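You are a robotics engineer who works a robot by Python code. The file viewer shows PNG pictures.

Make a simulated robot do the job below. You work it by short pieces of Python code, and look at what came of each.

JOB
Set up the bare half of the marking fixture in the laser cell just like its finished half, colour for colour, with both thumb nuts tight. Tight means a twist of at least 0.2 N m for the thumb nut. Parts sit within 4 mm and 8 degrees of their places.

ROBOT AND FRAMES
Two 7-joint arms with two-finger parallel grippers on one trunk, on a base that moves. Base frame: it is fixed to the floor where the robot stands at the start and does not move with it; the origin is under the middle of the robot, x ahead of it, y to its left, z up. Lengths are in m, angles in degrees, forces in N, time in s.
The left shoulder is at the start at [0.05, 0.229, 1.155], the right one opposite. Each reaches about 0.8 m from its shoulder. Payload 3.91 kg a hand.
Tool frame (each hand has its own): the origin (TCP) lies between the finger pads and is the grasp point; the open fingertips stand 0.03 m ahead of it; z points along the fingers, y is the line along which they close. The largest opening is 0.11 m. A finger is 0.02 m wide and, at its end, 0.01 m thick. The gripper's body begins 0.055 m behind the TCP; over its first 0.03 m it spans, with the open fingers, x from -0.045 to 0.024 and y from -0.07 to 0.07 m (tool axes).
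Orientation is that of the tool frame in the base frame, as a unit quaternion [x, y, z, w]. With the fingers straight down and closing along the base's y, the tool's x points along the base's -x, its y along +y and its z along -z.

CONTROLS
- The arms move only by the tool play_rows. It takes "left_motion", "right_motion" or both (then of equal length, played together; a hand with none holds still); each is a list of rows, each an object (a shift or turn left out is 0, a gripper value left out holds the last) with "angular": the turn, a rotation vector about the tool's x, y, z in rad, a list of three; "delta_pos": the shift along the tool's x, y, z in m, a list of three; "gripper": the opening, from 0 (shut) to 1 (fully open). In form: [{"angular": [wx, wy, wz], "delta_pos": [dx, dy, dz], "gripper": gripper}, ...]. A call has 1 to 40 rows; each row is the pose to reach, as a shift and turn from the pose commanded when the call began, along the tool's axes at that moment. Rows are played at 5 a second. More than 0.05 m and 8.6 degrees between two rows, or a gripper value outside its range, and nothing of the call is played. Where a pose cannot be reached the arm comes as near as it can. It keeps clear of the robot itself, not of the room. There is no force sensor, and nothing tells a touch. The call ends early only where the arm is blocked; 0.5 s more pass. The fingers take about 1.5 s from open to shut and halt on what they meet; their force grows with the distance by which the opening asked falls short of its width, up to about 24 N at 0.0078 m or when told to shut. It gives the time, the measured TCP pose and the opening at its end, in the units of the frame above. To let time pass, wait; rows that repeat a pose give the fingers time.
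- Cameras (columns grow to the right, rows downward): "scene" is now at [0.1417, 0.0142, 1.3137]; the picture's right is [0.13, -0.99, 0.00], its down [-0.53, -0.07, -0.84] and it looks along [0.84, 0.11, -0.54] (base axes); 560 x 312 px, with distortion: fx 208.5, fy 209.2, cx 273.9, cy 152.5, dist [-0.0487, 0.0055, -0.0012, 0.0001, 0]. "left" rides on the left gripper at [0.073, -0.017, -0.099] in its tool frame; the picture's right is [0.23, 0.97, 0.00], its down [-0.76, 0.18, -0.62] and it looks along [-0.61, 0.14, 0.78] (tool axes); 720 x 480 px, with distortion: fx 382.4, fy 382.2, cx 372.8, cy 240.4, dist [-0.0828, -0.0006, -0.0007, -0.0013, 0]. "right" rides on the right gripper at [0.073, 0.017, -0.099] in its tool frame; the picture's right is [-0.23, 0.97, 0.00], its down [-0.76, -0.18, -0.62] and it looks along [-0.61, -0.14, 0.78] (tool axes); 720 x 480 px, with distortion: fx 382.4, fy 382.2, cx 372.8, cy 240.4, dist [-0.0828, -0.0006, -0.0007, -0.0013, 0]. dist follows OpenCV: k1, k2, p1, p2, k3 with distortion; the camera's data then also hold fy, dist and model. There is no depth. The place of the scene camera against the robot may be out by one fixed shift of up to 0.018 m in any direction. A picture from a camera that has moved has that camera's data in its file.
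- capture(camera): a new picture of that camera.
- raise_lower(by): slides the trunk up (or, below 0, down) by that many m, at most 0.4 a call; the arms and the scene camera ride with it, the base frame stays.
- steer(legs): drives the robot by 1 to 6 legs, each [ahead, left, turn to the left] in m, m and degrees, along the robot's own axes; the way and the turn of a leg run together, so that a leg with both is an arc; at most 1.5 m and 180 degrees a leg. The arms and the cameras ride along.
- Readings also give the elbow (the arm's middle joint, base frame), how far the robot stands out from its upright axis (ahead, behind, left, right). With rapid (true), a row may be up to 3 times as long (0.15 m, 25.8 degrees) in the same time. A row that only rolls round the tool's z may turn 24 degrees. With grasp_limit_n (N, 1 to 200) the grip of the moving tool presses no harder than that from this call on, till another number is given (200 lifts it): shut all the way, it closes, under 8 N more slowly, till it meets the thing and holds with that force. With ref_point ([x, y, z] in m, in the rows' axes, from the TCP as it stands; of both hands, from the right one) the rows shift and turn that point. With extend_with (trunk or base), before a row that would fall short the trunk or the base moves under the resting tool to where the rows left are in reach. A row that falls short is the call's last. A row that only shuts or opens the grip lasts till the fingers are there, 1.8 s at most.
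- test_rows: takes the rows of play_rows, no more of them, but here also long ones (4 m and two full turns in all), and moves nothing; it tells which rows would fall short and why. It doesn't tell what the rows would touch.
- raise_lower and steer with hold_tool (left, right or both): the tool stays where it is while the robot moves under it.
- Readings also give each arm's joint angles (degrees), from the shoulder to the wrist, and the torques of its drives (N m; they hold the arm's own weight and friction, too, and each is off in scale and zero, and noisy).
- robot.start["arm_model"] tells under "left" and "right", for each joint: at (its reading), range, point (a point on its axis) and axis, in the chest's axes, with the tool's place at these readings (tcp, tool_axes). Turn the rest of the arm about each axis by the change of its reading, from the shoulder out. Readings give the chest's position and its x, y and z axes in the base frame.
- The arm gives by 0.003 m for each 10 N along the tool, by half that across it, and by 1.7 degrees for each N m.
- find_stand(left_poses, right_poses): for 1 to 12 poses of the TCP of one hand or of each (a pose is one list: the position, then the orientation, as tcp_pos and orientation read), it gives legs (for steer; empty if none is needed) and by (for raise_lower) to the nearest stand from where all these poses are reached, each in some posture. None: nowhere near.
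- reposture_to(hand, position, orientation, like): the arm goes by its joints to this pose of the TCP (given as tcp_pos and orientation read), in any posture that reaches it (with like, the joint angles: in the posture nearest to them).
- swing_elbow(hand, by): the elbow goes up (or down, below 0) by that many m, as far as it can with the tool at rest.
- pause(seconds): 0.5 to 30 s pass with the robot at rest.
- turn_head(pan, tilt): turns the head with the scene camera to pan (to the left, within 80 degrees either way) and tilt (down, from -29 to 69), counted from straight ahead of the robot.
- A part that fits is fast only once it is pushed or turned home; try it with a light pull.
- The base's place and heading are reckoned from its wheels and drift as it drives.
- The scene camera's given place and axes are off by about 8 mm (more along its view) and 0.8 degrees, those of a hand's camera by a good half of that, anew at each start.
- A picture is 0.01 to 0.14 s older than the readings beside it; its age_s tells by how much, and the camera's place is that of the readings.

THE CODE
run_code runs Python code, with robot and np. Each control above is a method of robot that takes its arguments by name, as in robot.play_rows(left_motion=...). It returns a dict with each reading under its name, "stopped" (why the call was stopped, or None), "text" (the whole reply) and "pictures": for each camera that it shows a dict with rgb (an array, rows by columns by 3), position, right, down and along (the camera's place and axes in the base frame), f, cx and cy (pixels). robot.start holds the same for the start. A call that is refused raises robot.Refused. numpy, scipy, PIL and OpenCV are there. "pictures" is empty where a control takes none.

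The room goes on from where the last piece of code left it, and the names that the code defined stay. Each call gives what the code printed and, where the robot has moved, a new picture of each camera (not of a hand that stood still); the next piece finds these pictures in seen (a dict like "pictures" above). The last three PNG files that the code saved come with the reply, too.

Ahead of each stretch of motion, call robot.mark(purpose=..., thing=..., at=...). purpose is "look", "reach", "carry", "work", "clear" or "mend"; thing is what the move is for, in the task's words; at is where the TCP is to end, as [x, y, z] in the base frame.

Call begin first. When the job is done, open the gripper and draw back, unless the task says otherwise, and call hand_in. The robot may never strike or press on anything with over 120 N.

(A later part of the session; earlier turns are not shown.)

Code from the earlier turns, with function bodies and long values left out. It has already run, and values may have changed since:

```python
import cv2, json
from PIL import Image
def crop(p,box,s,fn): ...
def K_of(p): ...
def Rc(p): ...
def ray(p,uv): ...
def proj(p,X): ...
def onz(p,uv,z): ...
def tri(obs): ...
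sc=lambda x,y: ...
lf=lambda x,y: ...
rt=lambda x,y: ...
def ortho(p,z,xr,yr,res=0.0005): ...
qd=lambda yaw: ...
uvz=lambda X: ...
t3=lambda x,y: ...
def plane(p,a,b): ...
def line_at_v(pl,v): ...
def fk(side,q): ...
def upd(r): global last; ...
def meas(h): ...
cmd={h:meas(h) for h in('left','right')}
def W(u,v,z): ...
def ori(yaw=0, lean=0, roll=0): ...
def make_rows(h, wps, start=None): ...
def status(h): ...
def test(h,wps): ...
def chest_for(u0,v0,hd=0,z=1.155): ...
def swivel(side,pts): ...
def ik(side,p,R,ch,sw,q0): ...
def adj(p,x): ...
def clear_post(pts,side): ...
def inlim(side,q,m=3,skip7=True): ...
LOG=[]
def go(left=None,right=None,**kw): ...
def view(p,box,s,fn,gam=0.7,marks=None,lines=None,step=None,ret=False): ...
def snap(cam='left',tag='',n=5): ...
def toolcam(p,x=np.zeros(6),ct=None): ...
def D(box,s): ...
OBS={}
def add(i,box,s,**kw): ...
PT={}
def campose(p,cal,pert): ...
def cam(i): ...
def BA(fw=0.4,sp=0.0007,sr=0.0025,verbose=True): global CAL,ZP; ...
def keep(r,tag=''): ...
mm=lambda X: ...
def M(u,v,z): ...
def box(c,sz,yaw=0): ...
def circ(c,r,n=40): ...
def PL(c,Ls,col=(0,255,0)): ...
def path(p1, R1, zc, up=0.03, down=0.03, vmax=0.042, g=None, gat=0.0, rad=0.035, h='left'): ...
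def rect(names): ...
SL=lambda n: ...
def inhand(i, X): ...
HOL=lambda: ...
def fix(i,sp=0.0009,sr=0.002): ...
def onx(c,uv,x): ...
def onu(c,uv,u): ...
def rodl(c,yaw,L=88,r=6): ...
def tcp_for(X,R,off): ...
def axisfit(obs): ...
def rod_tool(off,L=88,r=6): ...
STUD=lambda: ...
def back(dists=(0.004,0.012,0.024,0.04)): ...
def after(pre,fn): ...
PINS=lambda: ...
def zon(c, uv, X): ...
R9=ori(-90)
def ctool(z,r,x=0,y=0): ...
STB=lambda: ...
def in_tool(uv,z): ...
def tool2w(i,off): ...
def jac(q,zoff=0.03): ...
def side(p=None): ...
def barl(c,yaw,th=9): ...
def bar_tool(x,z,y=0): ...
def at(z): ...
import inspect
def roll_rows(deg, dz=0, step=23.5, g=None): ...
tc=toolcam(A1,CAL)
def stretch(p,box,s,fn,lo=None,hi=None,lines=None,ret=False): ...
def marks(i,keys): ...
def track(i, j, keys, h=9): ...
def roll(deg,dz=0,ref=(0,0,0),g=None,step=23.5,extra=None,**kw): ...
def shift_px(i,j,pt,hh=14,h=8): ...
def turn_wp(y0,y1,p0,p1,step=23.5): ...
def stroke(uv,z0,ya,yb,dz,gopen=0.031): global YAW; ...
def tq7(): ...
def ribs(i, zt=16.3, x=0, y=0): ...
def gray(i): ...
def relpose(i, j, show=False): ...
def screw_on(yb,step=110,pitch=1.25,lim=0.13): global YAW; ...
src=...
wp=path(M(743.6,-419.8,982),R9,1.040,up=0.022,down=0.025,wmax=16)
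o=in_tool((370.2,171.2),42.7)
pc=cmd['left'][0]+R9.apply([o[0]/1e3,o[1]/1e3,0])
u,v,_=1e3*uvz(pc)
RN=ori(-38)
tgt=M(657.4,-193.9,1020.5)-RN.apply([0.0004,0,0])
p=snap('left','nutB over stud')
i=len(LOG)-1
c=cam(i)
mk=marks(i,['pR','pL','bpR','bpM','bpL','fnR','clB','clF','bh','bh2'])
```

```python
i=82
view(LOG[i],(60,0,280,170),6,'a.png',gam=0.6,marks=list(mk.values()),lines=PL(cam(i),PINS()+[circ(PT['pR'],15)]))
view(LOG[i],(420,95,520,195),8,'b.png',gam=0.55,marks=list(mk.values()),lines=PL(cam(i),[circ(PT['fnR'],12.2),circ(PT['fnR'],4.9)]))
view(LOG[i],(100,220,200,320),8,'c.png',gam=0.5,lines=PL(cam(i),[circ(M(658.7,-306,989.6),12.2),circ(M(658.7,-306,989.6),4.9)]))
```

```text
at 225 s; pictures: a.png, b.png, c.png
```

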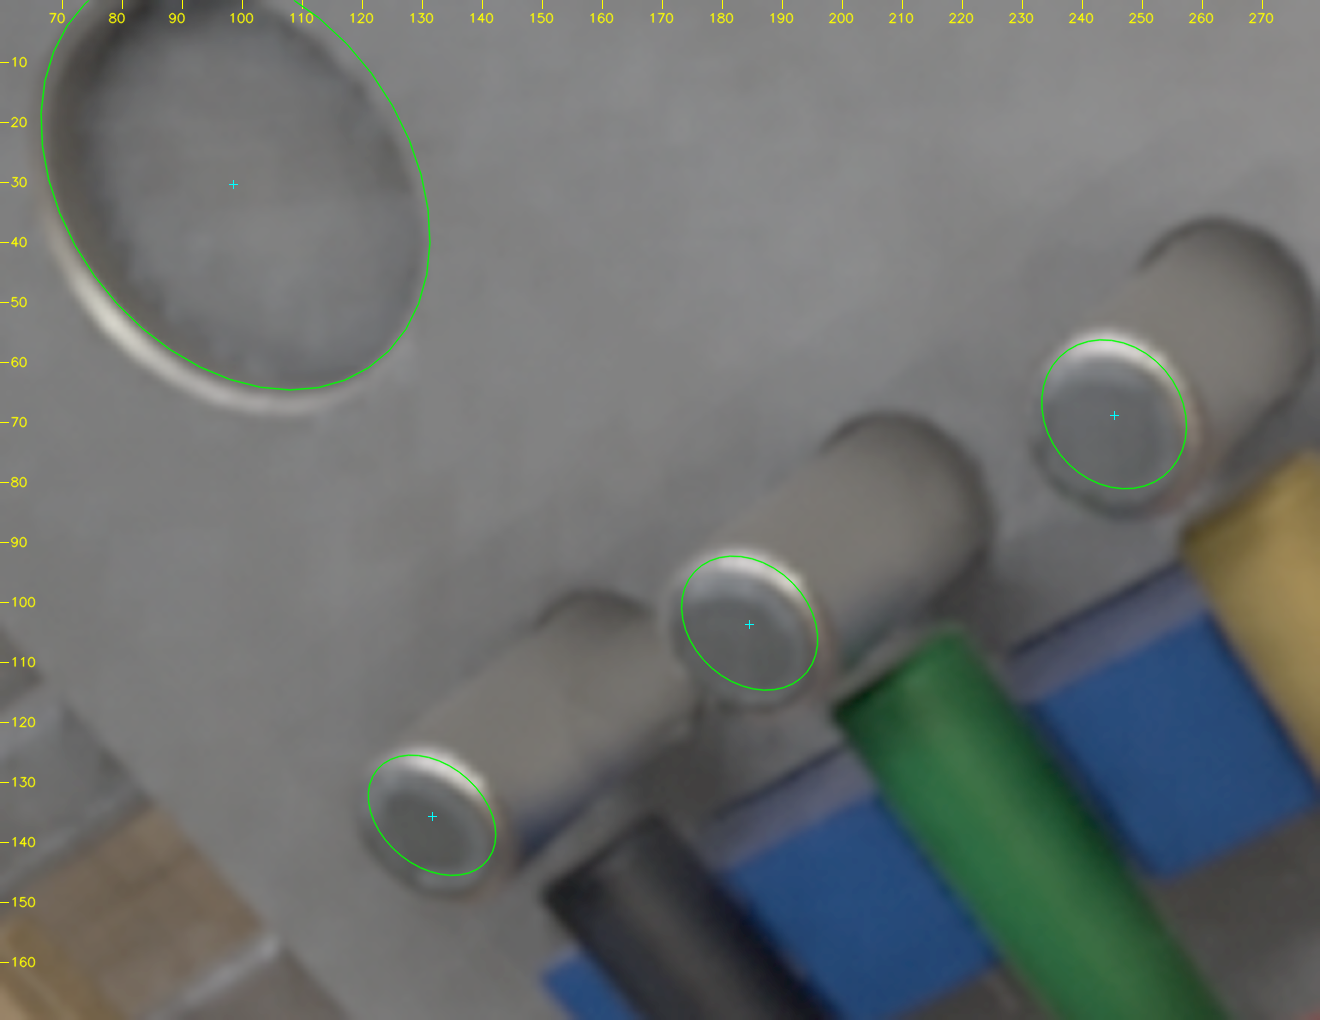

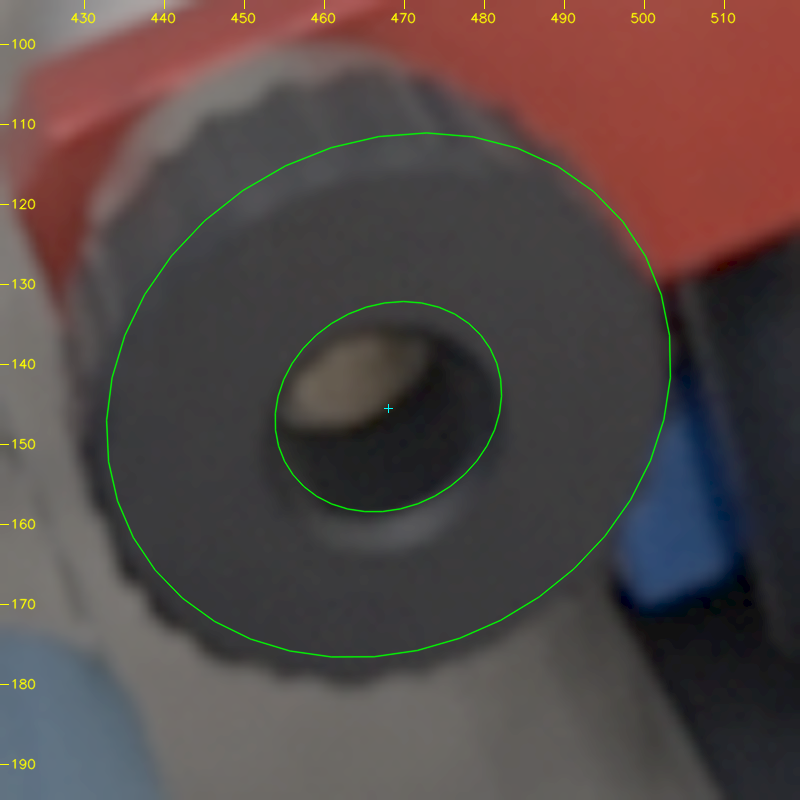

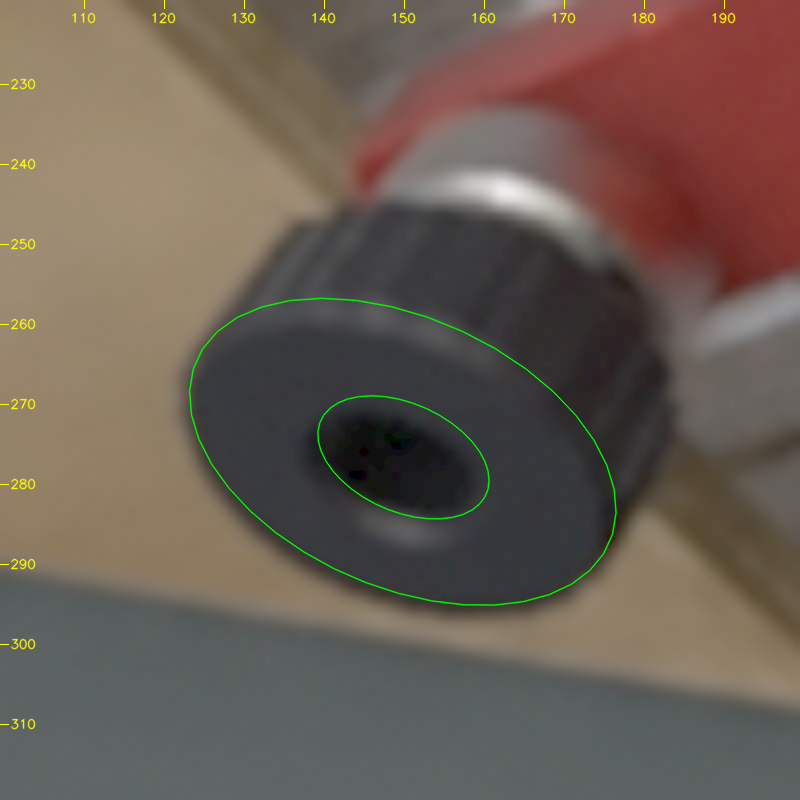

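```python
OBS[82]=dict(pR=(97.3,32.3),bpR=(131,137.6),bpM=(184.2,105.8),bpL=(245,71.8),fnR=(467.3,148.7))
fix(82)
print('tcp',mm(tool2w(82,[0,0,0])),'nut axis',mm(tool2w(82,[0.4,0,33])),'stud',mm(PT['studL']))
c=cam(82);d=ray(c,(149.6,278.2));o=c['position'];ax=M(658.7,-306.1,0)
t=((ax-o)[:2]@d[:2])/(d[:2]@d[:2]);print('nutA top',np.round(1e3*uvz(o+t*d),2))
stretch(LOG[82],(325,120,415,200),10,'a.png',lo=20,hi=110,lines=PL(c,[circ(M(657.8,-194.3,972.7),9.7),circ(M(657.8,-194.3,966),9.7)],(255,0,255)))
```

```text
fix 82 [-0.7  0.5 -0.5] [ 0.03 -0.04  0.05] {'pR': [0.5, -0.0], 'bpR': [0.0, 0.2], 'bpM': [-0.2, 0.2], 'bpL': [-0.3, -0.4], 'fnR': [0.1, -0.1]}
tcp [ 657.  -193.6 1020. ] nut axis [ 656.7 -193.4  987. ] stud [ 657.8 -194.3  982. ]
nutA top [ 658.62 -306.14  989.19]
at 225 s; pictures: a.png
```

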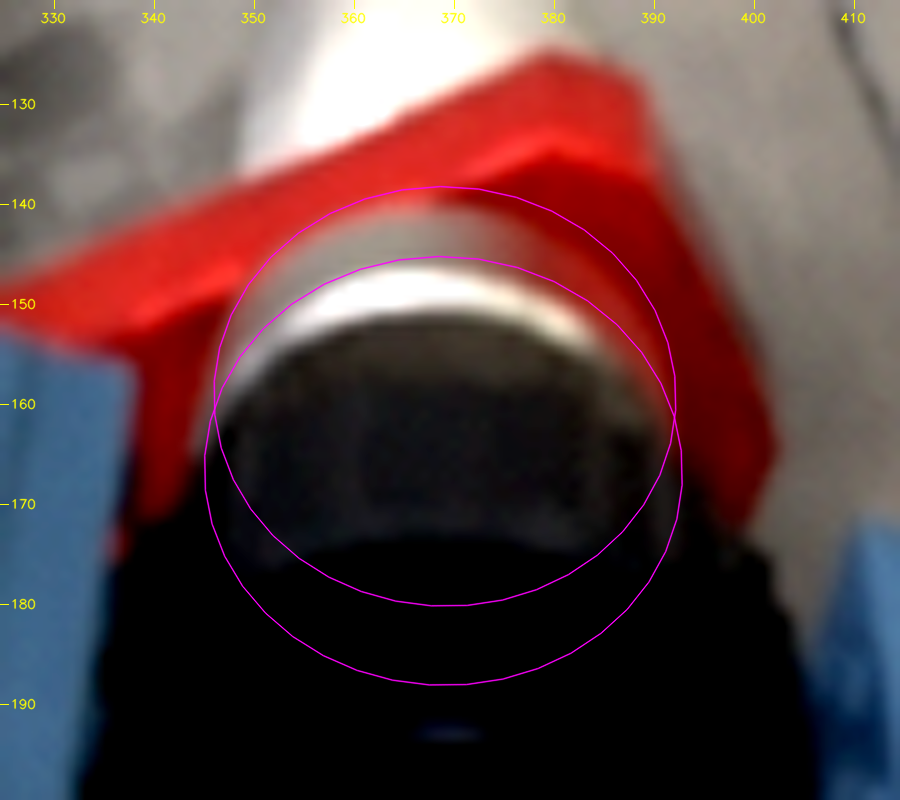

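```python
r=go(left=[dict(p=M(658.6,-194.9,1018),n=1),dict(p=M(658.6,-194.9,1015),n=1),dict(p=M(658.6,-194.9,1012.3),n=1)])
print(side())
p=snap('left','nutB on stud');i=len(LOG)-1
track(i,82,['bpR','bpM','bpL','fnR']);fix(i,sp=0.002)
print('tcp',mm(tool2w(i,[0,0,0])),shift_px(i,82,(369,206),hh=17))
stretch(p,(320,130,420,245),8,'b.png',lo=10,hi=90,lines=PL(tc,[ctool(18.5,12.2,0.4),ctool(18.5,4.9,0.4)]))
```

```text
left t 225.7 uvz [ 0.6586 -0.196   1.0131] yaw/lean/roll [-38.   -0.1  -0. ] w 0.025 meas-cmd mm [-0.  -1.1  0.8] 
   elbow [0.4717 0.0331 1.145 ] q [79.1, 76.3, -68.2, 111.1, 91.7, -101.5, 16.5] tq [8.81, 1.26, 5.9, -1.04, -0.24, 0.18, 0.07] chest z 1.1537
[-1.2 -0.5]
pic 83 nutB on stud
fix 83 [-0.7  0.3  0.4] [0.01 0.   0.02] {'bpR': [0.3, 0.2], 'bpM': [-0.3, -0.1], 'bpL': [0.0, -0.2], 'fnR': [0.0, 0.1]}
tcp [ 657.9 -194.6 1012.7] [-0.09 -0.39  0.89]
at 226 s; pictures: scene, left, b.png
```

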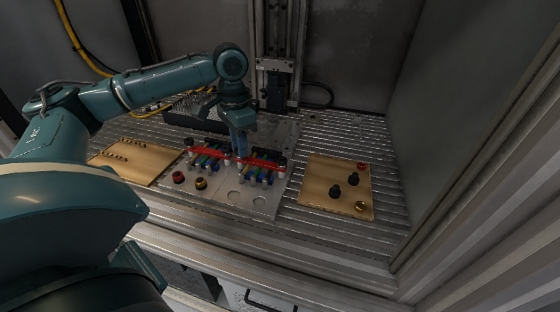

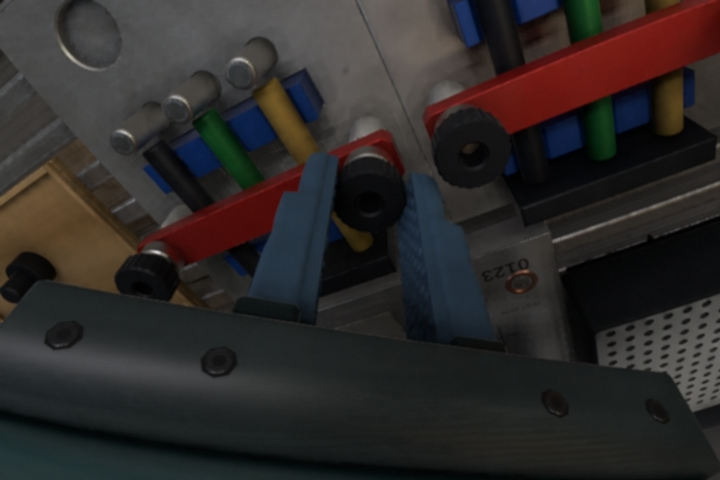

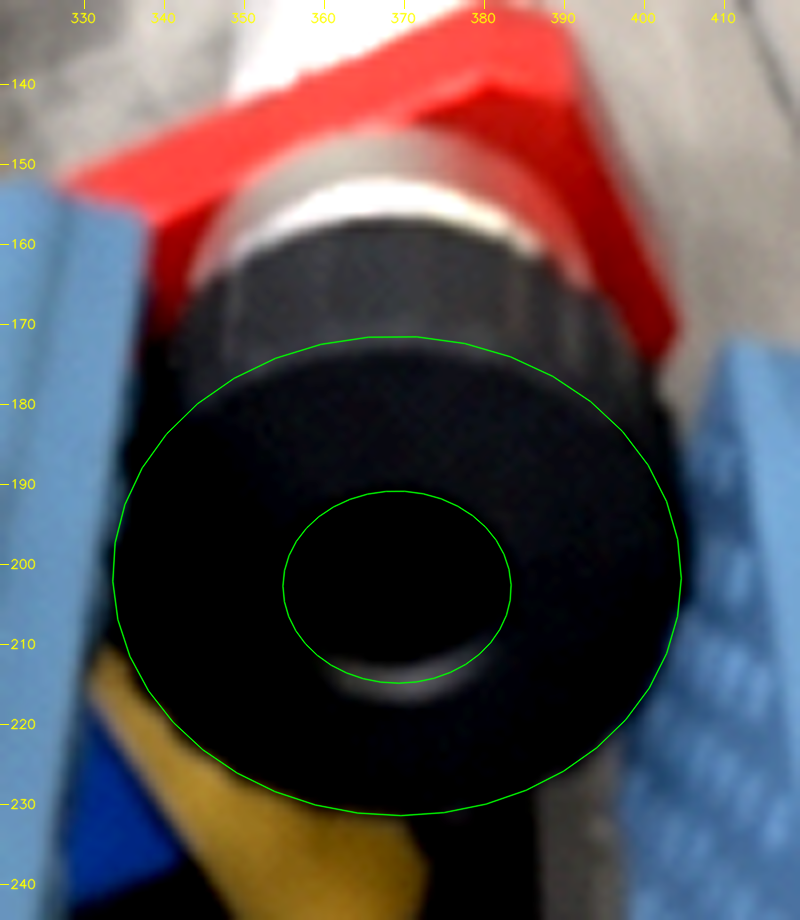

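```python
robot.mark(purpose='work',thing='thumb nut',at=M(658.4,-194.8,1011.8).tolist())
AX=(658.1,-194.75)
b=M(*AX,1011.8)-ori(-140).apply([0.0004,0,0])
r=go(left=turn_wp(-38,-140,cmd['left'][0],b));YAW=-140;print(side())
p=snap('left','nutB turn 1');j=len(LOG)-1
r=go(left=[dict(p=b+[0,0,0.003],n=1)]);print(side())
p=snap('left','nutB pull');i=len(LOG)-1
relpose(i,j);print('tcp before',mm(tool2w(j,[0,0,0])))
print(shift_px(i,j,(369,206),hh=17),shift_px(i,j,(369,146),hh=12))
```

```text
left t 227.4 uvz [ 0.6592 -0.1966  1.0122] yaw/lean/roll [-140.2    0.1   -0. ] w 0.025 meas-cmd mm [ 1.4 -1.5  0.4] 
   elbow [0.4702 0.0347 1.1453] q [77.8, 76.4, -67.2, 111.4, 91.4, -101.2, -85.5] tq [7.99, 1.81, 5.94, -1.18, -0.44, 0.36, 0.07] chest z 1.1562
[-2.4 -0.3]
pic 84 nutB turn 1
left t 227.7 uvz [ 0.6592 -0.1966  1.0122] yaw/lean/roll [-140.2    0.2   -0.1] w 0.025 meas-cmd mm [ 1.4 -1.5 -2.6] 
   elbow [0.4702 0.0347 1.1453] q [77.8, 76.4, -67.2, 111.4, 91.6, -101.3, -85.5] tq [11.15, 2.39, 8.17, -0.75, -0.49, 0.05, 0.06] chest z 1.156
[-1.8 -1.6]
pic 85 nutB pull
85 from 84 n 159 med 0.13 tcp [ 657.84 -195.04 1011.75] rot [-0.01  0.05 -0.41]
tcp before [ 657.8 -195.  1011.8]
[-0.01  0.    1.  ] [-0.13 -0.06  1.  ]
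at 228 s; pictures: scene, left
```

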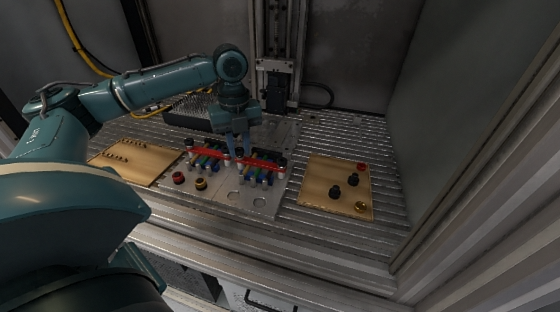

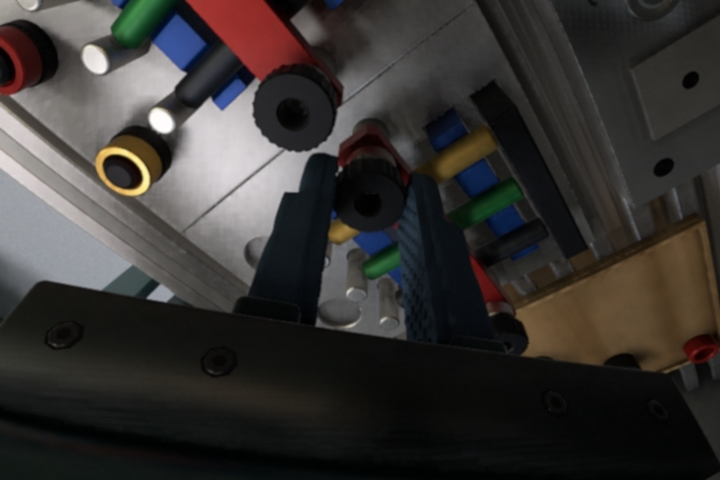

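```python
def ratchet(n,uv,z0,ya=-38,yb=-140,gopen=0.030):
    global YAW
    dz=1.25*(ya-yb)/360
    robot.mark(purpose='work',thing='thumb nut',at=M(*uv,z0-n*dz).tolist())
    while n>0:
        wp=[];pc=cmd['left'][0]
        for k in range(min(n,2)):
            a=M(*uv,z0);b=M(*uv,z0-dz)
            wp+=[dict(g=gopen,n=1)]+turn_wp(YAW,ya,pc,a)+[dict(g=0,n=1)]+turn_wp(ya,yb,a,b)
            YAW=yb;pc=b;z0-=dz;n-=1
        r=go(left=wp);print('side',side(),'tq7',tq7())
        if r['stopped'] or abs(tq7()-0.08)>0.13: break
    return z0
def nut_top(i,j,q0,axis):
    s=shift_px(i,j,(368,208),hh=18) if i!=j else np.zeros(3)
    c=cam(i);d=ray(c,np.array(q0)+s[:2]);o=c['position'];ax=M(*axis,0)
    t=((ax-o)[:2]@d[:2])/(d[:2]@d[:2]);print(i,s,'nut top',np.round(1e3*uvz(o+t*d),2))
zc=ratchet(2,(657.7,-195.0),1011.3)
p=snap('left','nutB 3 strokes');i=len(LOG)-1
mk=marks(84,['fnR','goldtop','fp1','fp2','fp3','bpM','bpR','bh','bh2','pR']);print(mk)
view(LOG[84],(60,20,420,340),3.5,'a.png',gam=0.6,marks=list(mk.values()))
stretch(p,(320,130,420,245),8,'b.png',lo=2,hi=70,lines=PL(tc,[ctool(17,12.2),ctool(17,4.9)]))
```

```text
left t 235.5 uvz [ 0.6569 -0.1948  1.0133] yaw/lean/roll [-140.2   -0.    -0.1] w 0.0249 meas-cmd mm [-0.8  0.2  2.7] 
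   elbow [0.4697 0.0331 1.1426] q [79.2, 76.5, -68.4, 111.5, 91.7, -101.2, -85.5] tq [8.13, 1.64, 5.98, -0.68, -0.38, 0.46, 0.02] chest z 1.1532
side [-2.5  0.2] tq7 0.02
pic 86 nutB 3 strokes
{'fnR': array([290.5, 113.4]), 'goldtop': array([120.3, 175.6]), 'fp1': array([159.8, 117.8]), 'fp2': array([94. , 56.2]), 'fp3': array([26. , -5.2]), 'bpM': array([354.8, 295.3]), 'bpR': array([387.8, 324.5]), 'bh': array([662.3, 168.4]), 'bh2': array([689.7,  80.8]), 'pR': array([337.9, 313. ])}
at 236 s; pictures: scene, a.png, b.png
```

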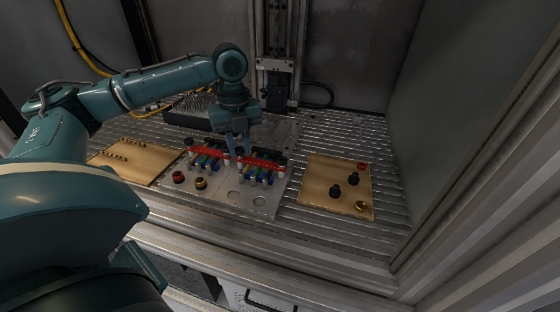

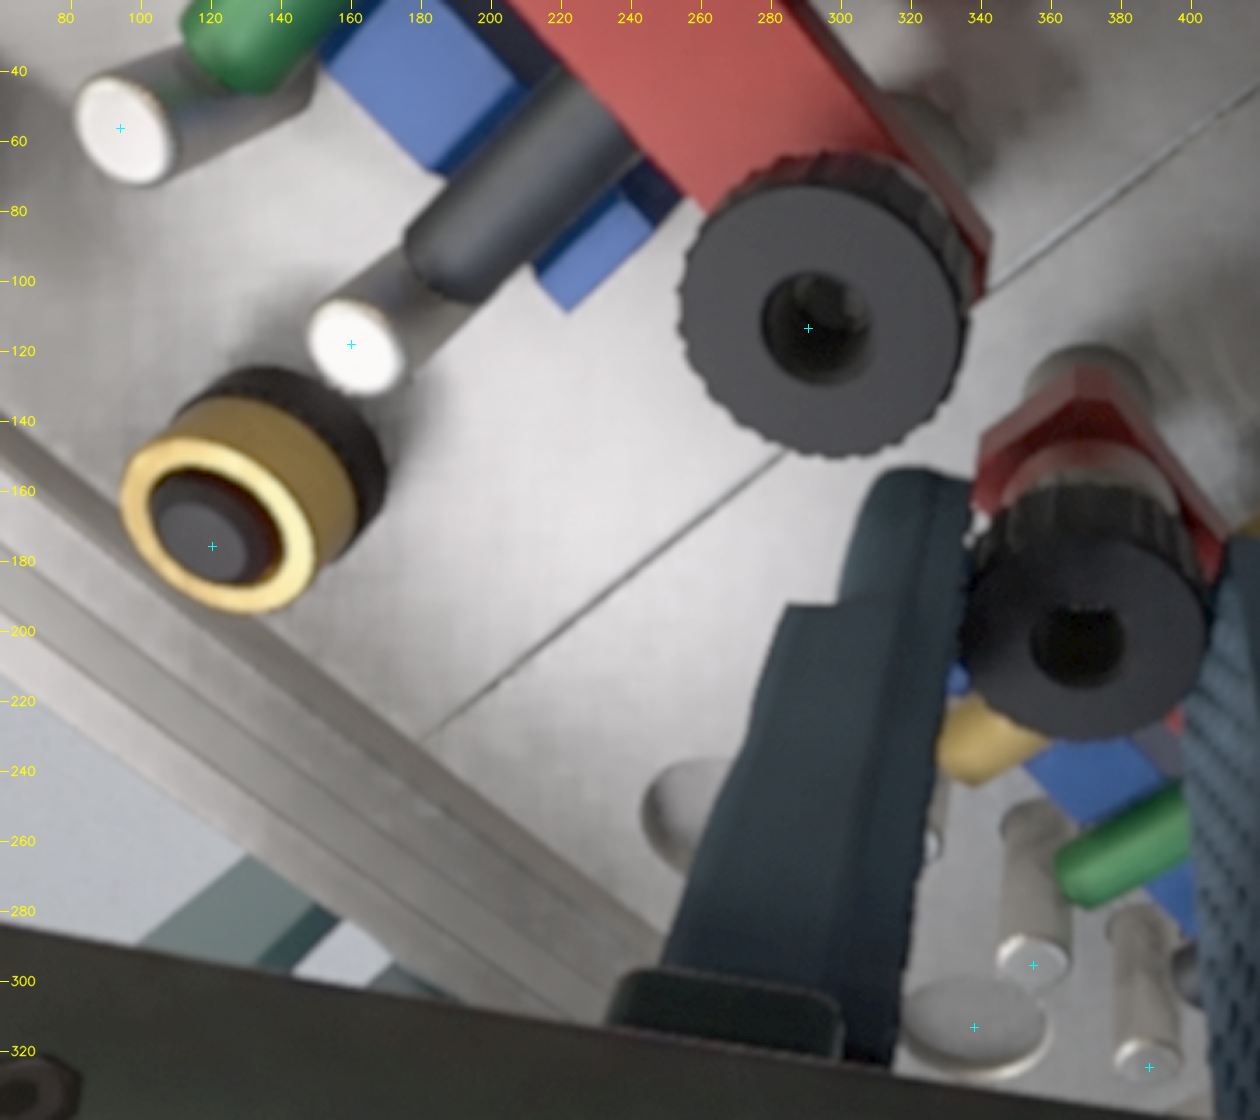

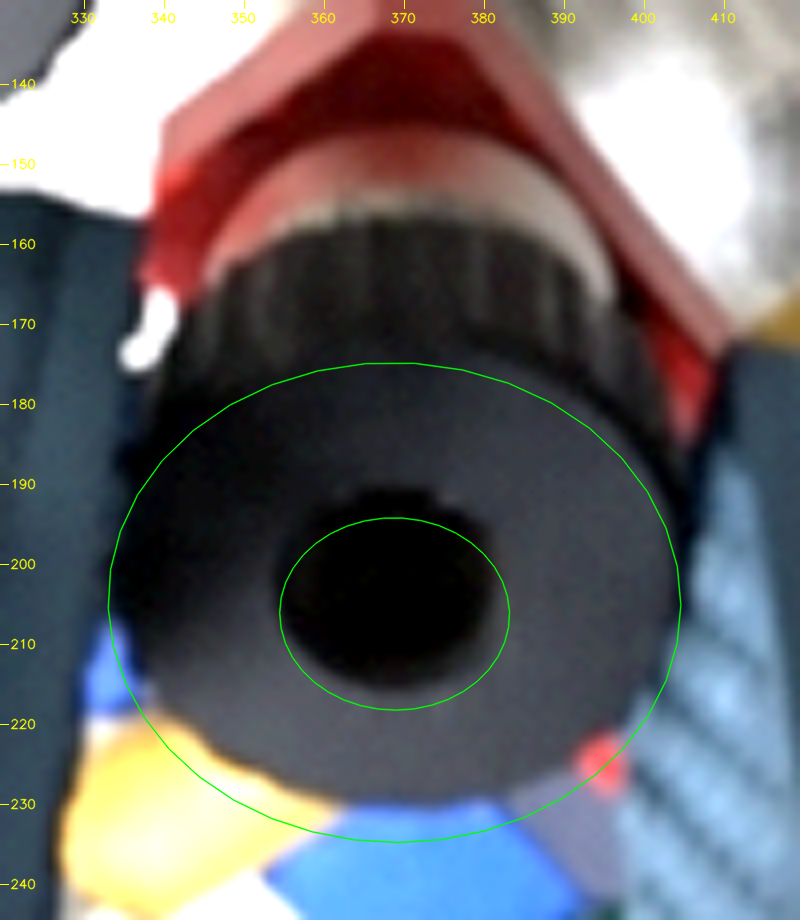

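```python
add(84,(60,20,420,340),3.5,fnR=(818,329),fp1=(356,347),fp2=(125,131),bpM=(1033,963),bpR=(1148,1064),pR=(976,1026))
view(LOG[84],(620,50,720,200),5,'a.png',gam=0.6,marks=list(mk.values()))
OBS[84].update(bh=(663.5,166.7),bh2=(690.5,79.5))
fix(84,sp=0.002);print('tcp',mm(tool2w(84,[0,0,0])))
relpose(86,84)
nut_top(84,84,(368.1,202.8),(657.8,-194.3));nut_top(86,84,(368.1,202.8),(657.8,-194.3))
```

```text
fix 84 [-0.4  0.4  0.2] [-0.13 -0.02 -0.13] {'fnR': [-1.0, -0.1], 'fp1': [-0.1, -0.6], 'fp2': [-0.0, -0.3], 'bpM': [1.4, 0.1], 'bpR': [1.5, 0.3], 'pR': [0.6, -0.2], 'bh': [-0.5, 0.6], 'bh2': [-0.2, 0.4]}
tcp [ 657.4 -194.6 1012. ]
86 from 84 n 158 med 0.13 tcp [ 657.02 -194.84 1011.14] rot [-0.1  -0.17 -0.43]
84 [0. 0. 0.] nut top [ 657.46 -194.03  993.49]
86 [ 0.14 -0.91  0.98] nut top [ 657.45 -194.03  992.64]
at 236 s; pictures: a.png
```

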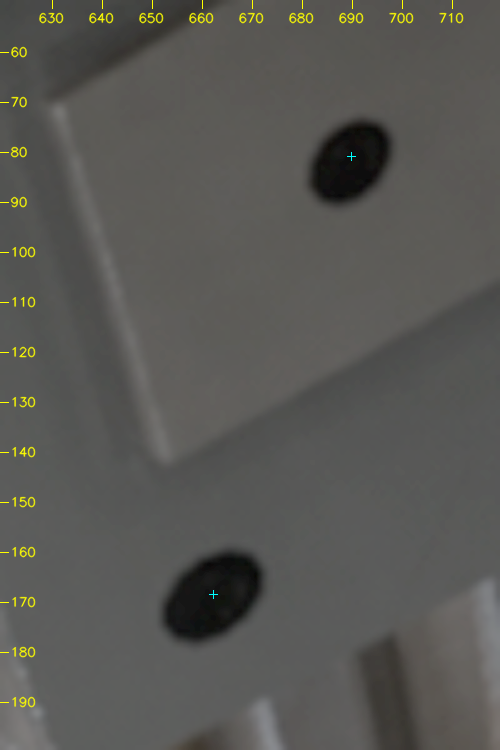

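```python
zc=ratchet(8,(657.4,-194.5),1009.9)
p=snap('left','nutB 11 strokes');i=len(LOG)-1
relpose(i,86);nut_top(i,84,(368.1,202.8),(657.8,-194.3))
stretch(p,(320,130,420,245),8,'b.png',lo=2,hi=70,lines=PL(tc,[ctool(17,12.2),ctool(17,4.9)]))
```

```text
left t 243.4 uvz [ 0.6586 -0.1947  1.011 ] yaw/lean/roll [-139.8   -0.     0. ] w 0.0249 meas-cmd mm [ 1.2 -0.2  1.8] 
   elbow [0.4719 0.0341 1.1511] q [79.8, 76.8, -69.9, 111.5, 91.6, -100.3, -85.4] tq [8.6, 1.14, 6.56, -0.08, -0.02, 0.16, 0.05] chest z 1.1537
side [-0.3  0.1] tq7 0.05
left t 250.9 uvz [ 0.6571 -0.1948  1.0081] yaw/lean/roll [-140.2   -0.1    0. ] w 0.0251 meas-cmd mm [-0.3 -0.3 -0.4] 
   elbow [0.4678 0.0339 1.1451] q [78.3, 76.7, -68.5, 111.7, 91.2, -100.3, -85.5] tq [8.83, 1.35, 6.21, -0.03, -0.15, 0.1, 0.14] chest z 1.1539
side [-0.7 -0.5] tq7 0.14
left t 258.5 uvz [ 0.6569 -0.1948  1.0081] yaw/lean/roll [-140.    -0.    -0.1] w 0.0245 meas-cmd mm [-0.5 -0.3  0.3] 
   elbow [0.4678 0.0326 1.1404] q [77.4, 76.6, -67.6, 111.7, 91.0, -100.5, -85.4] tq [8.54, 1.35, 6.5, -0.08, -0.04, 0.06, 0.06] chest z 1.1558
side [-0.1 -0.4] tq7 0.06
left t 266.2 uvz [ 0.657  -0.1947  1.0076] yaw/lean/roll [-139.9    0.     0.1] w 0.0247 meas-cmd mm [-0.4 -0.2  0.5] 
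   elbow [0.4726 0.0366 1.1429] q [79.2, 76.9, -69.7, 111.6, 91.4, -99.9, -85.4] tq [8.5, 1.25, 6.37, -0.49, -0.06, 0.07, 0.06] chest z 1.155
side [-0.2 -0.4] tq7 0.06
pic 87 nutB 11 strokes
87 from 86 n 148 med 0.31 tcp [ 657.53 -194.32 1006.56] rot [-0.14 -0.29 -0.27]
87 [-0.18  3.68  0.98] nut top [ 657.48 -194.05  989.79]
at 266 s; pictures: scene, left, b.png
```

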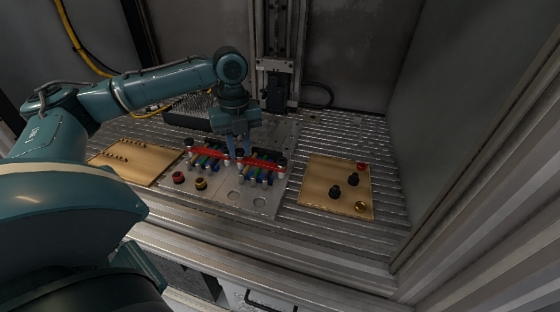

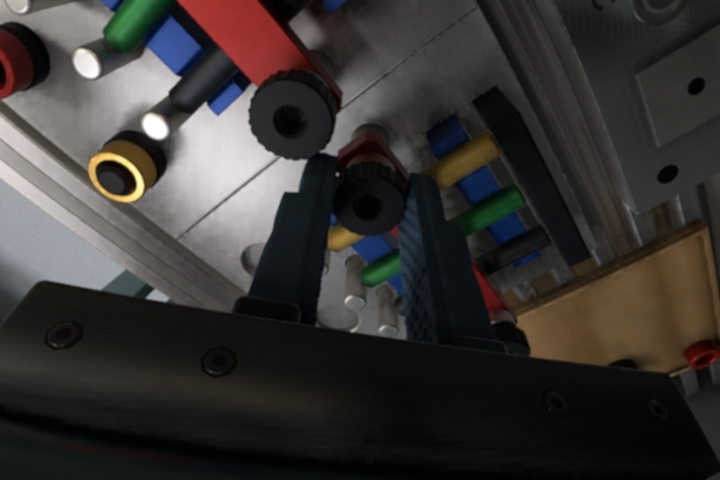

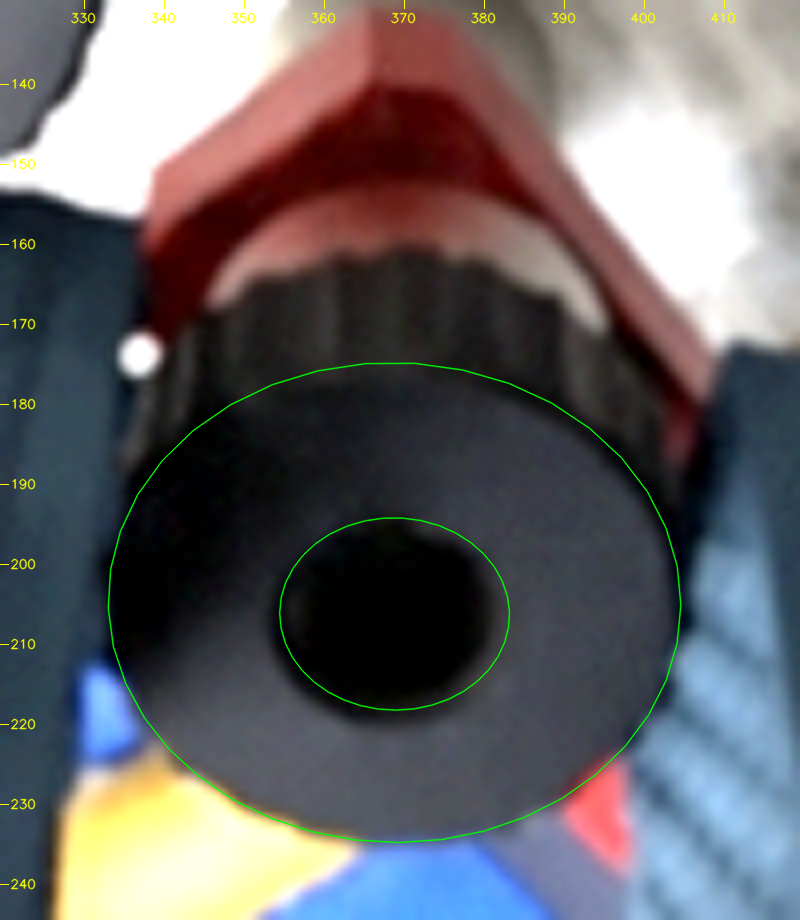

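```python
def slow_stroke(uv,z0,dz,ya=-38,yb=-140,gopen=0.030):
    global YAW
    a=M(*uv,z0);b=M(*uv,z0-dz)
    steps=np.array([10,20,23,20,13,8,4,2.5,1.5]);s=np.cumsum(steps)/steps.sum()
    wp=[dict(g=gopen,n=1)]+turn_wp(YAW,ya,cmd['left'][0],a)+[dict(g=0,n=1)]+[dict(p=a+(b-a)*k,R=ori(ya+(yb-ya)*k),n=1) for k in s]
    robot.mark(purpose='work',thing='thumb nut',at=b.tolist())
    r=go(left=wp);YAW=yb;print('side',side(),'tq7',tq7());return r
r=slow_stroke((657.4,-194.5),1007.0,0.35)
p=snap('left','nutB 12 strokes');i=len(LOG)-1
relpose(i,87);nut_top(i,84,(368.1,202.8),(657.8,-194.3))
```

```text
left t 270.8 uvz [ 0.6577 -0.1948  1.0069] yaw/lean/roll [-140.    -0.2   -0.1] w 0.0245 meas-cmd mm [ 0.3 -0.3  0.2] 
   elbow [0.4658 0.0354 1.1431] q [77.6, 76.7, -68.2, 111.7, 90.9, -100.0, -85.4] tq [9.02, 1.26, 6.62, -0.78, -0.18, 0.08, 0.06] chest z 1.1549
side [-0.7 -0.7] tq7 0.06
pic 88 nutB 12 strokes
88 from 87 n 149 med 0.1 tcp [ 657.63 -194.3  1005.5 ] rot [ 0.04 -0.39 -0.06]
88 [-0.54  4.92  0.98] nut top [ 657.42 -194.01  989.3 ]
at 271 s; pictures: scene
```

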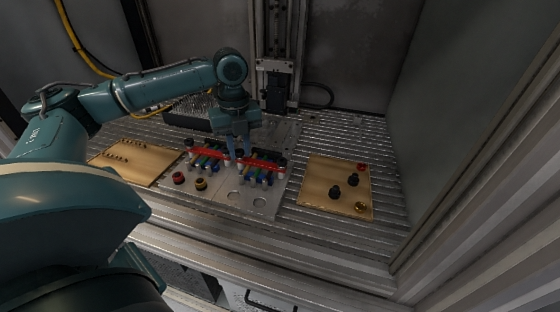

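```python
r=slow_stroke((657.4,-194.5),1006.7,0.25)
p=snap('left','nutB 13 strokes');i=len(LOG)-1
relpose(i,87);nut_top(i,84,(368.1,202.8),(657.8,-194.3))
im=np.vstack([ribs(88,17),ribs(i,17)]);Image.fromarray(cv2.resize(np.clip(im*5,0,255).astype(np.uint8),None,fx=4,fy=4)).save('a.png')
```

```text
left t 275.8 uvz [ 0.6576 -0.195   1.007 ] yaw/lean/roll [-139.8   -0.1    0. ] w 0.0245 meas-cmd mm [ 0.2 -0.5  0.5] 
   elbow [0.4721 0.0316 1.1453] q [78.4, 76.7, -68.9, 111.7, 91.1, -100.2, -85.2] tq [11.07, 1.85, 8.08, -0.45, 0.02, 0.19, 0.11] chest z 1.1551
side [-0.2  0.3] tq7 0.11
pic 89 nutB 13 strokes
89 from 87 n 151 med 0.13 tcp [ 657.56 -194.45 1005.65] rot [ 0.09 -0.3  -0.28]
89 [-0.43  4.23  0.98] nut top [ 657.46 -194.03  989.27]
at 276 s; pictures: scene, a.png
```

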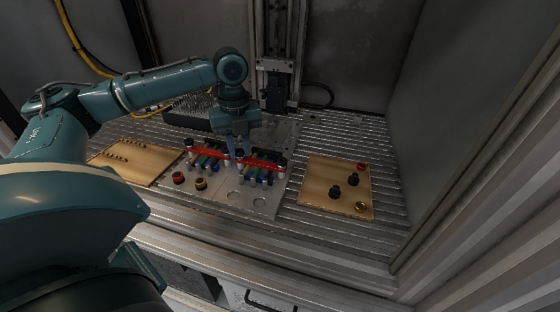

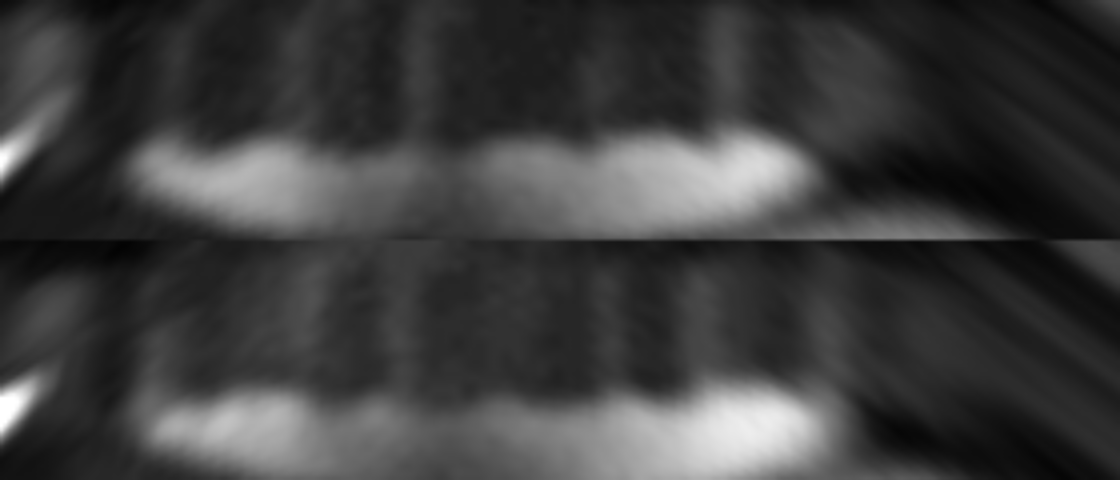

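```python
a=M(657.4,-194.5,1006.0)
r=go(left=[dict(g=0.030,n=1)]+turn_wp(YAW,-38,cmd['left'][0],a)+[dict(g=0,n=1)]);YAW=-38
p=snap('left','nutB regrip');j=len(LOG)-1
r=go(left=[dict(p=a,R=ori(y),n=1) for y in(-43,-50,-55,-57.5,-58.5)]);YAW=-58.5
p=snap('left','nutB +20');i=len(LOG)-1
im=np.vstack([ribs(j,17),ribs(i,17)]);Image.fromarray(cv2.resize(np.clip(im*4,0,255).astype(np.uint8),None,fx=4,fy=4)).save('a.png')
A=stretch(LOG[j],(325,140,415,240),9,'b.png',lo=5,hi=65,ret=True);B=stretch(p,(325,140,415,240),9,'b.png',lo=5,hi=65,ret=True)
Image.fromarray(np.hstack([A,B])).save('b.png')
```

```text
left t 278.9 uvz [ 0.6598 -0.1946  1.0082] yaw/lean/roll [-37.9  -0.1   0.2] w 0.0249 meas-cmd mm [ 2.4 -0.1  2.2] 
   elbow [0.4719 0.0346 1.1447] q [79.7, 76.7, -70.2, 111.5, 91.3, -100.1, 16.7] tq [7.59, 1.03, 5.56, -0.59, 0.07, 0.21, 0.02] chest z 1.1546
pic 90 nutB regrip
left t 280.1 uvz [ 0.6597 -0.1947  1.0081] yaw/lean/roll [-58.1   0.    0.3] w 0.0249 meas-cmd mm [ 2.3 -0.2  2.1] 
   elbow [0.4704 0.0342 1.1456] q [78.9, 76.7, -69.4, 111.6, 91.1, -100.1, -3.5] tq [6.67, 1.2, 5.13, -0.05, 0.06, -0.03, 0.02] chest z 1.1538
pic 91 nutB +20
at 280 s; pictures: scene, left, a.png, b.png
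```

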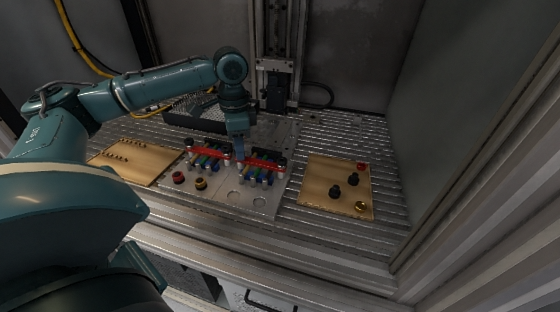

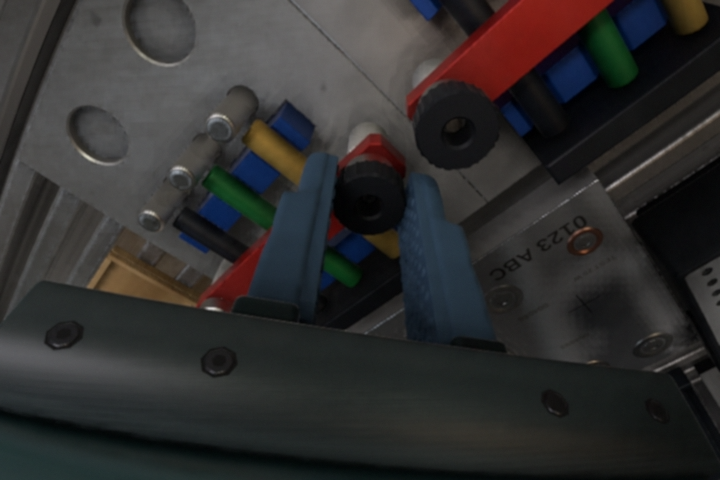

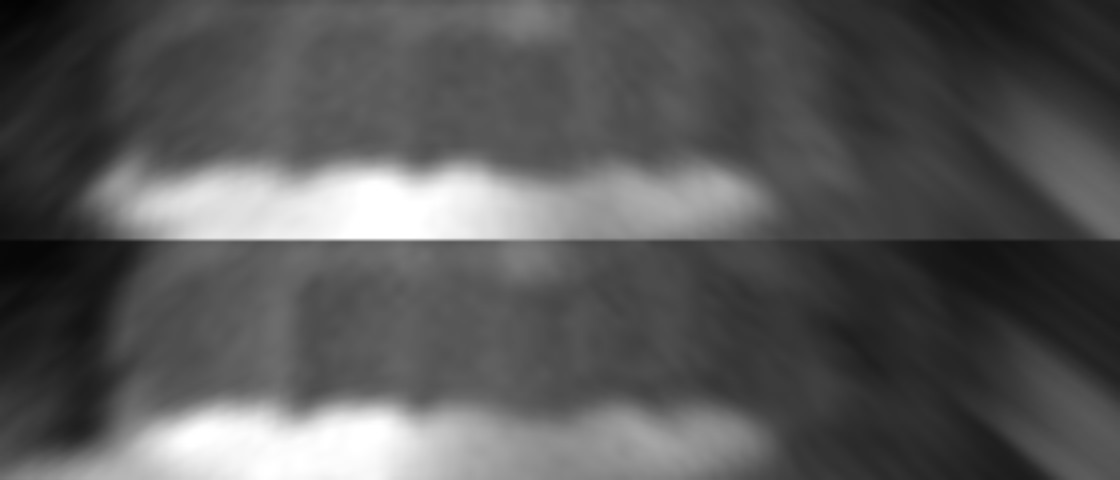

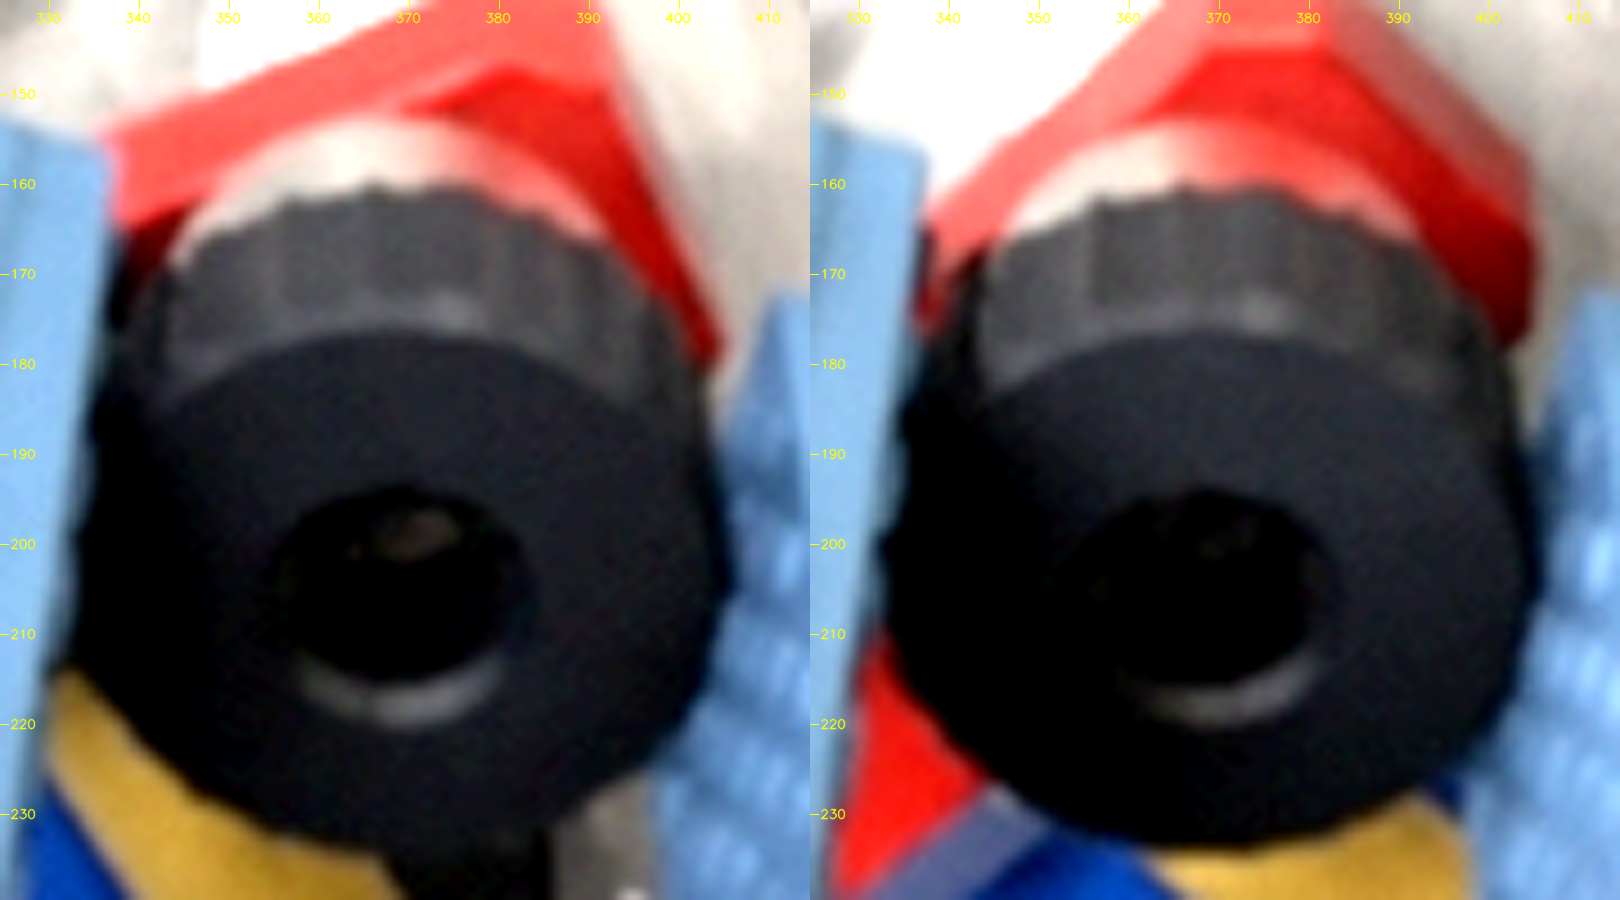

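```python
def nudge(deg,dz=0.0):
    global YAW
    a=cmd['left'][0]-[0,0,dz/1e3]
    r=go(left=[dict(p=a,R=ori(YAW-deg*k),n=1) for k in(0.35,0.75,0.93,1)]);YAW-=deg
    snap('left','nutB yaw %d'%YAW);return tq7()
ids=[91]
for k in range(2):
    t=nudge(20);ids.append(len(LOG)-1)
    if t<-0.12: break
im=np.vstack([ribs(i,17)*70/np.median(ribs(i,17)[10:35,60:200]) for i in ids]);Image.fromarray(cv2.resize(np.clip(im,0,255).astype(np.uint8),None,fx=4,fy=4)).save('a.png')
```

```text
left t 281.3 uvz [ 0.6596 -0.1948  1.0081] yaw/lean/roll [-78.2   0.    0.2] w 0.0249 meas-cmd mm [ 2.2 -0.3  2.1] 
   elbow [0.4705 0.0348 1.143 ] q [78.2, 76.7, -68.5, 111.6, 91.0, -100.2, -23.6] tq [7.35, 1.39, 5.67, -0.01, 0.06, 0.07, 0.02] chest z 1.1538
pic 92 nutB yaw -78
left t 282.4 uvz [ 0.6594 -0.1947  1.008 ] yaw/lean/roll [-98.5   0.2   0.2] w 0.0249 meas-cmd mm [ 2.  -0.2  2. ] 
   elbow [0.4705 0.0325 1.1421] q [77.5, 76.7, -67.7, 111.7, 91.0, -100.3, -44.0] tq [7.24, 1.57, 5.46, -0.12, 0.13, -0.1, 0.0] chest z 1.1539
pic 93 nutB yaw -98
at 282 s; pictures: scene, left, a.png
```

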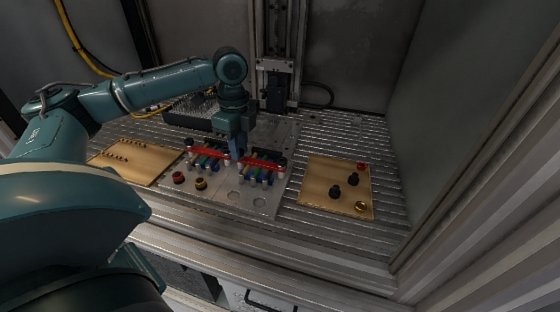

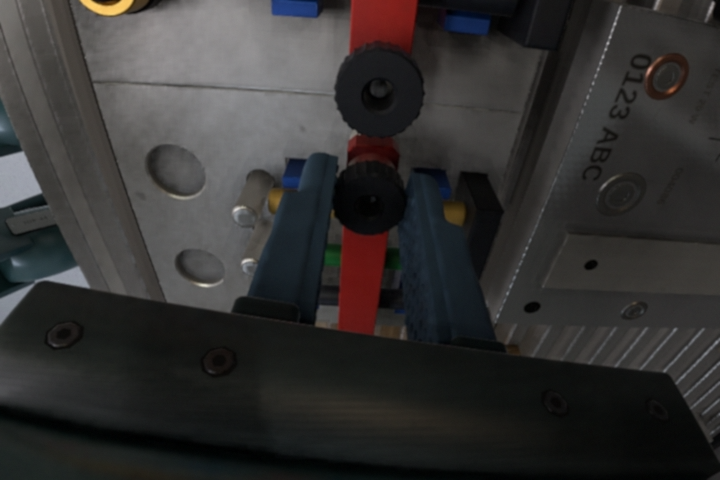

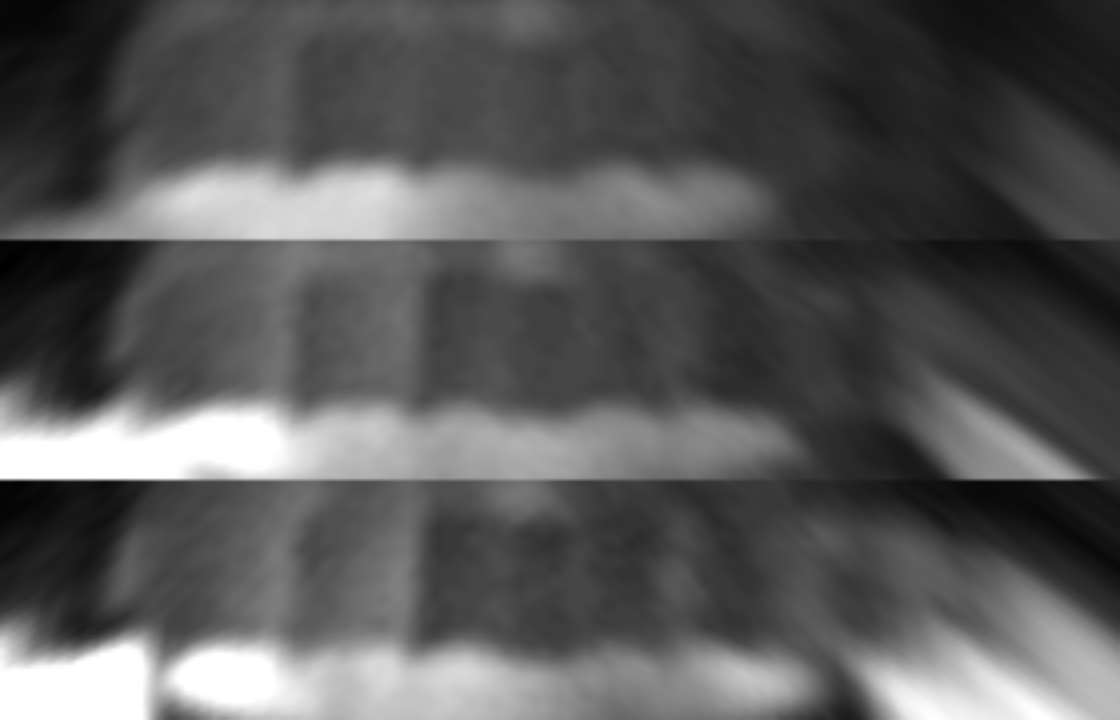

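```python
ids=[93]
for k in range(2):
    t=nudge(20.5);ids.append(len(LOG)-1)
    if t<-0.15: break
im=np.vstack([ribs(i,17)*70/np.median(ribs(i,17)[10:35,60:200]) for i in ids]);Image.fromarray(cv2.resize(np.clip(im,0,255).astype(np.uint8),None,fx=4,fy=4)).save('a.png')
if YAW<-139: i=ids[-1];relpose(i,87);nut_top(i,84,(368.1,202.8),(657.8,-194.3))
```

```text
left t 283.4 uvz [ 0.6594 -0.1947  1.0079] yaw/lean/roll [-118.6    0.1    0.1] w 0.0249 meas-cmd mm [ 2.  -0.2  1.9] 
   elbow [0.472  0.034  1.1418] q [76.8, 76.7, -66.9, 111.7, 91.0, -100.5, -64.1] tq [8.15, 2.31, 6.35, -0.14, -0.02, -0.03, -0.06] chest z 1.1538
pic 94 nutB yaw -119
left t 284.4 uvz [ 0.6593 -0.1945  1.0079] yaw/lean/roll [-139.3    0.     0.1] w 0.0249 meas-cmd mm [ 1.9 -0.   1.9] 
   elbow [0.4704 0.0343 1.1455] q [78.6, 76.9, -69.2, 111.7, 91.3, -99.8, -84.9] tq [8.18, 1.13, 6.31, 0.01, -0.01, 0.05, -0.01] chest z 1.1558
pic 95 nutB yaw -139
95 from 87 n 147 med 0.23 tcp [ 657.39 -194.33 1005.91] rot [-0.22 -0.27  0.12]
95 [-0.04  2.75  0.98] nut top [ 657.42 -194.02  988.73]
at 284 s; pictures: scene, left, a.png
```

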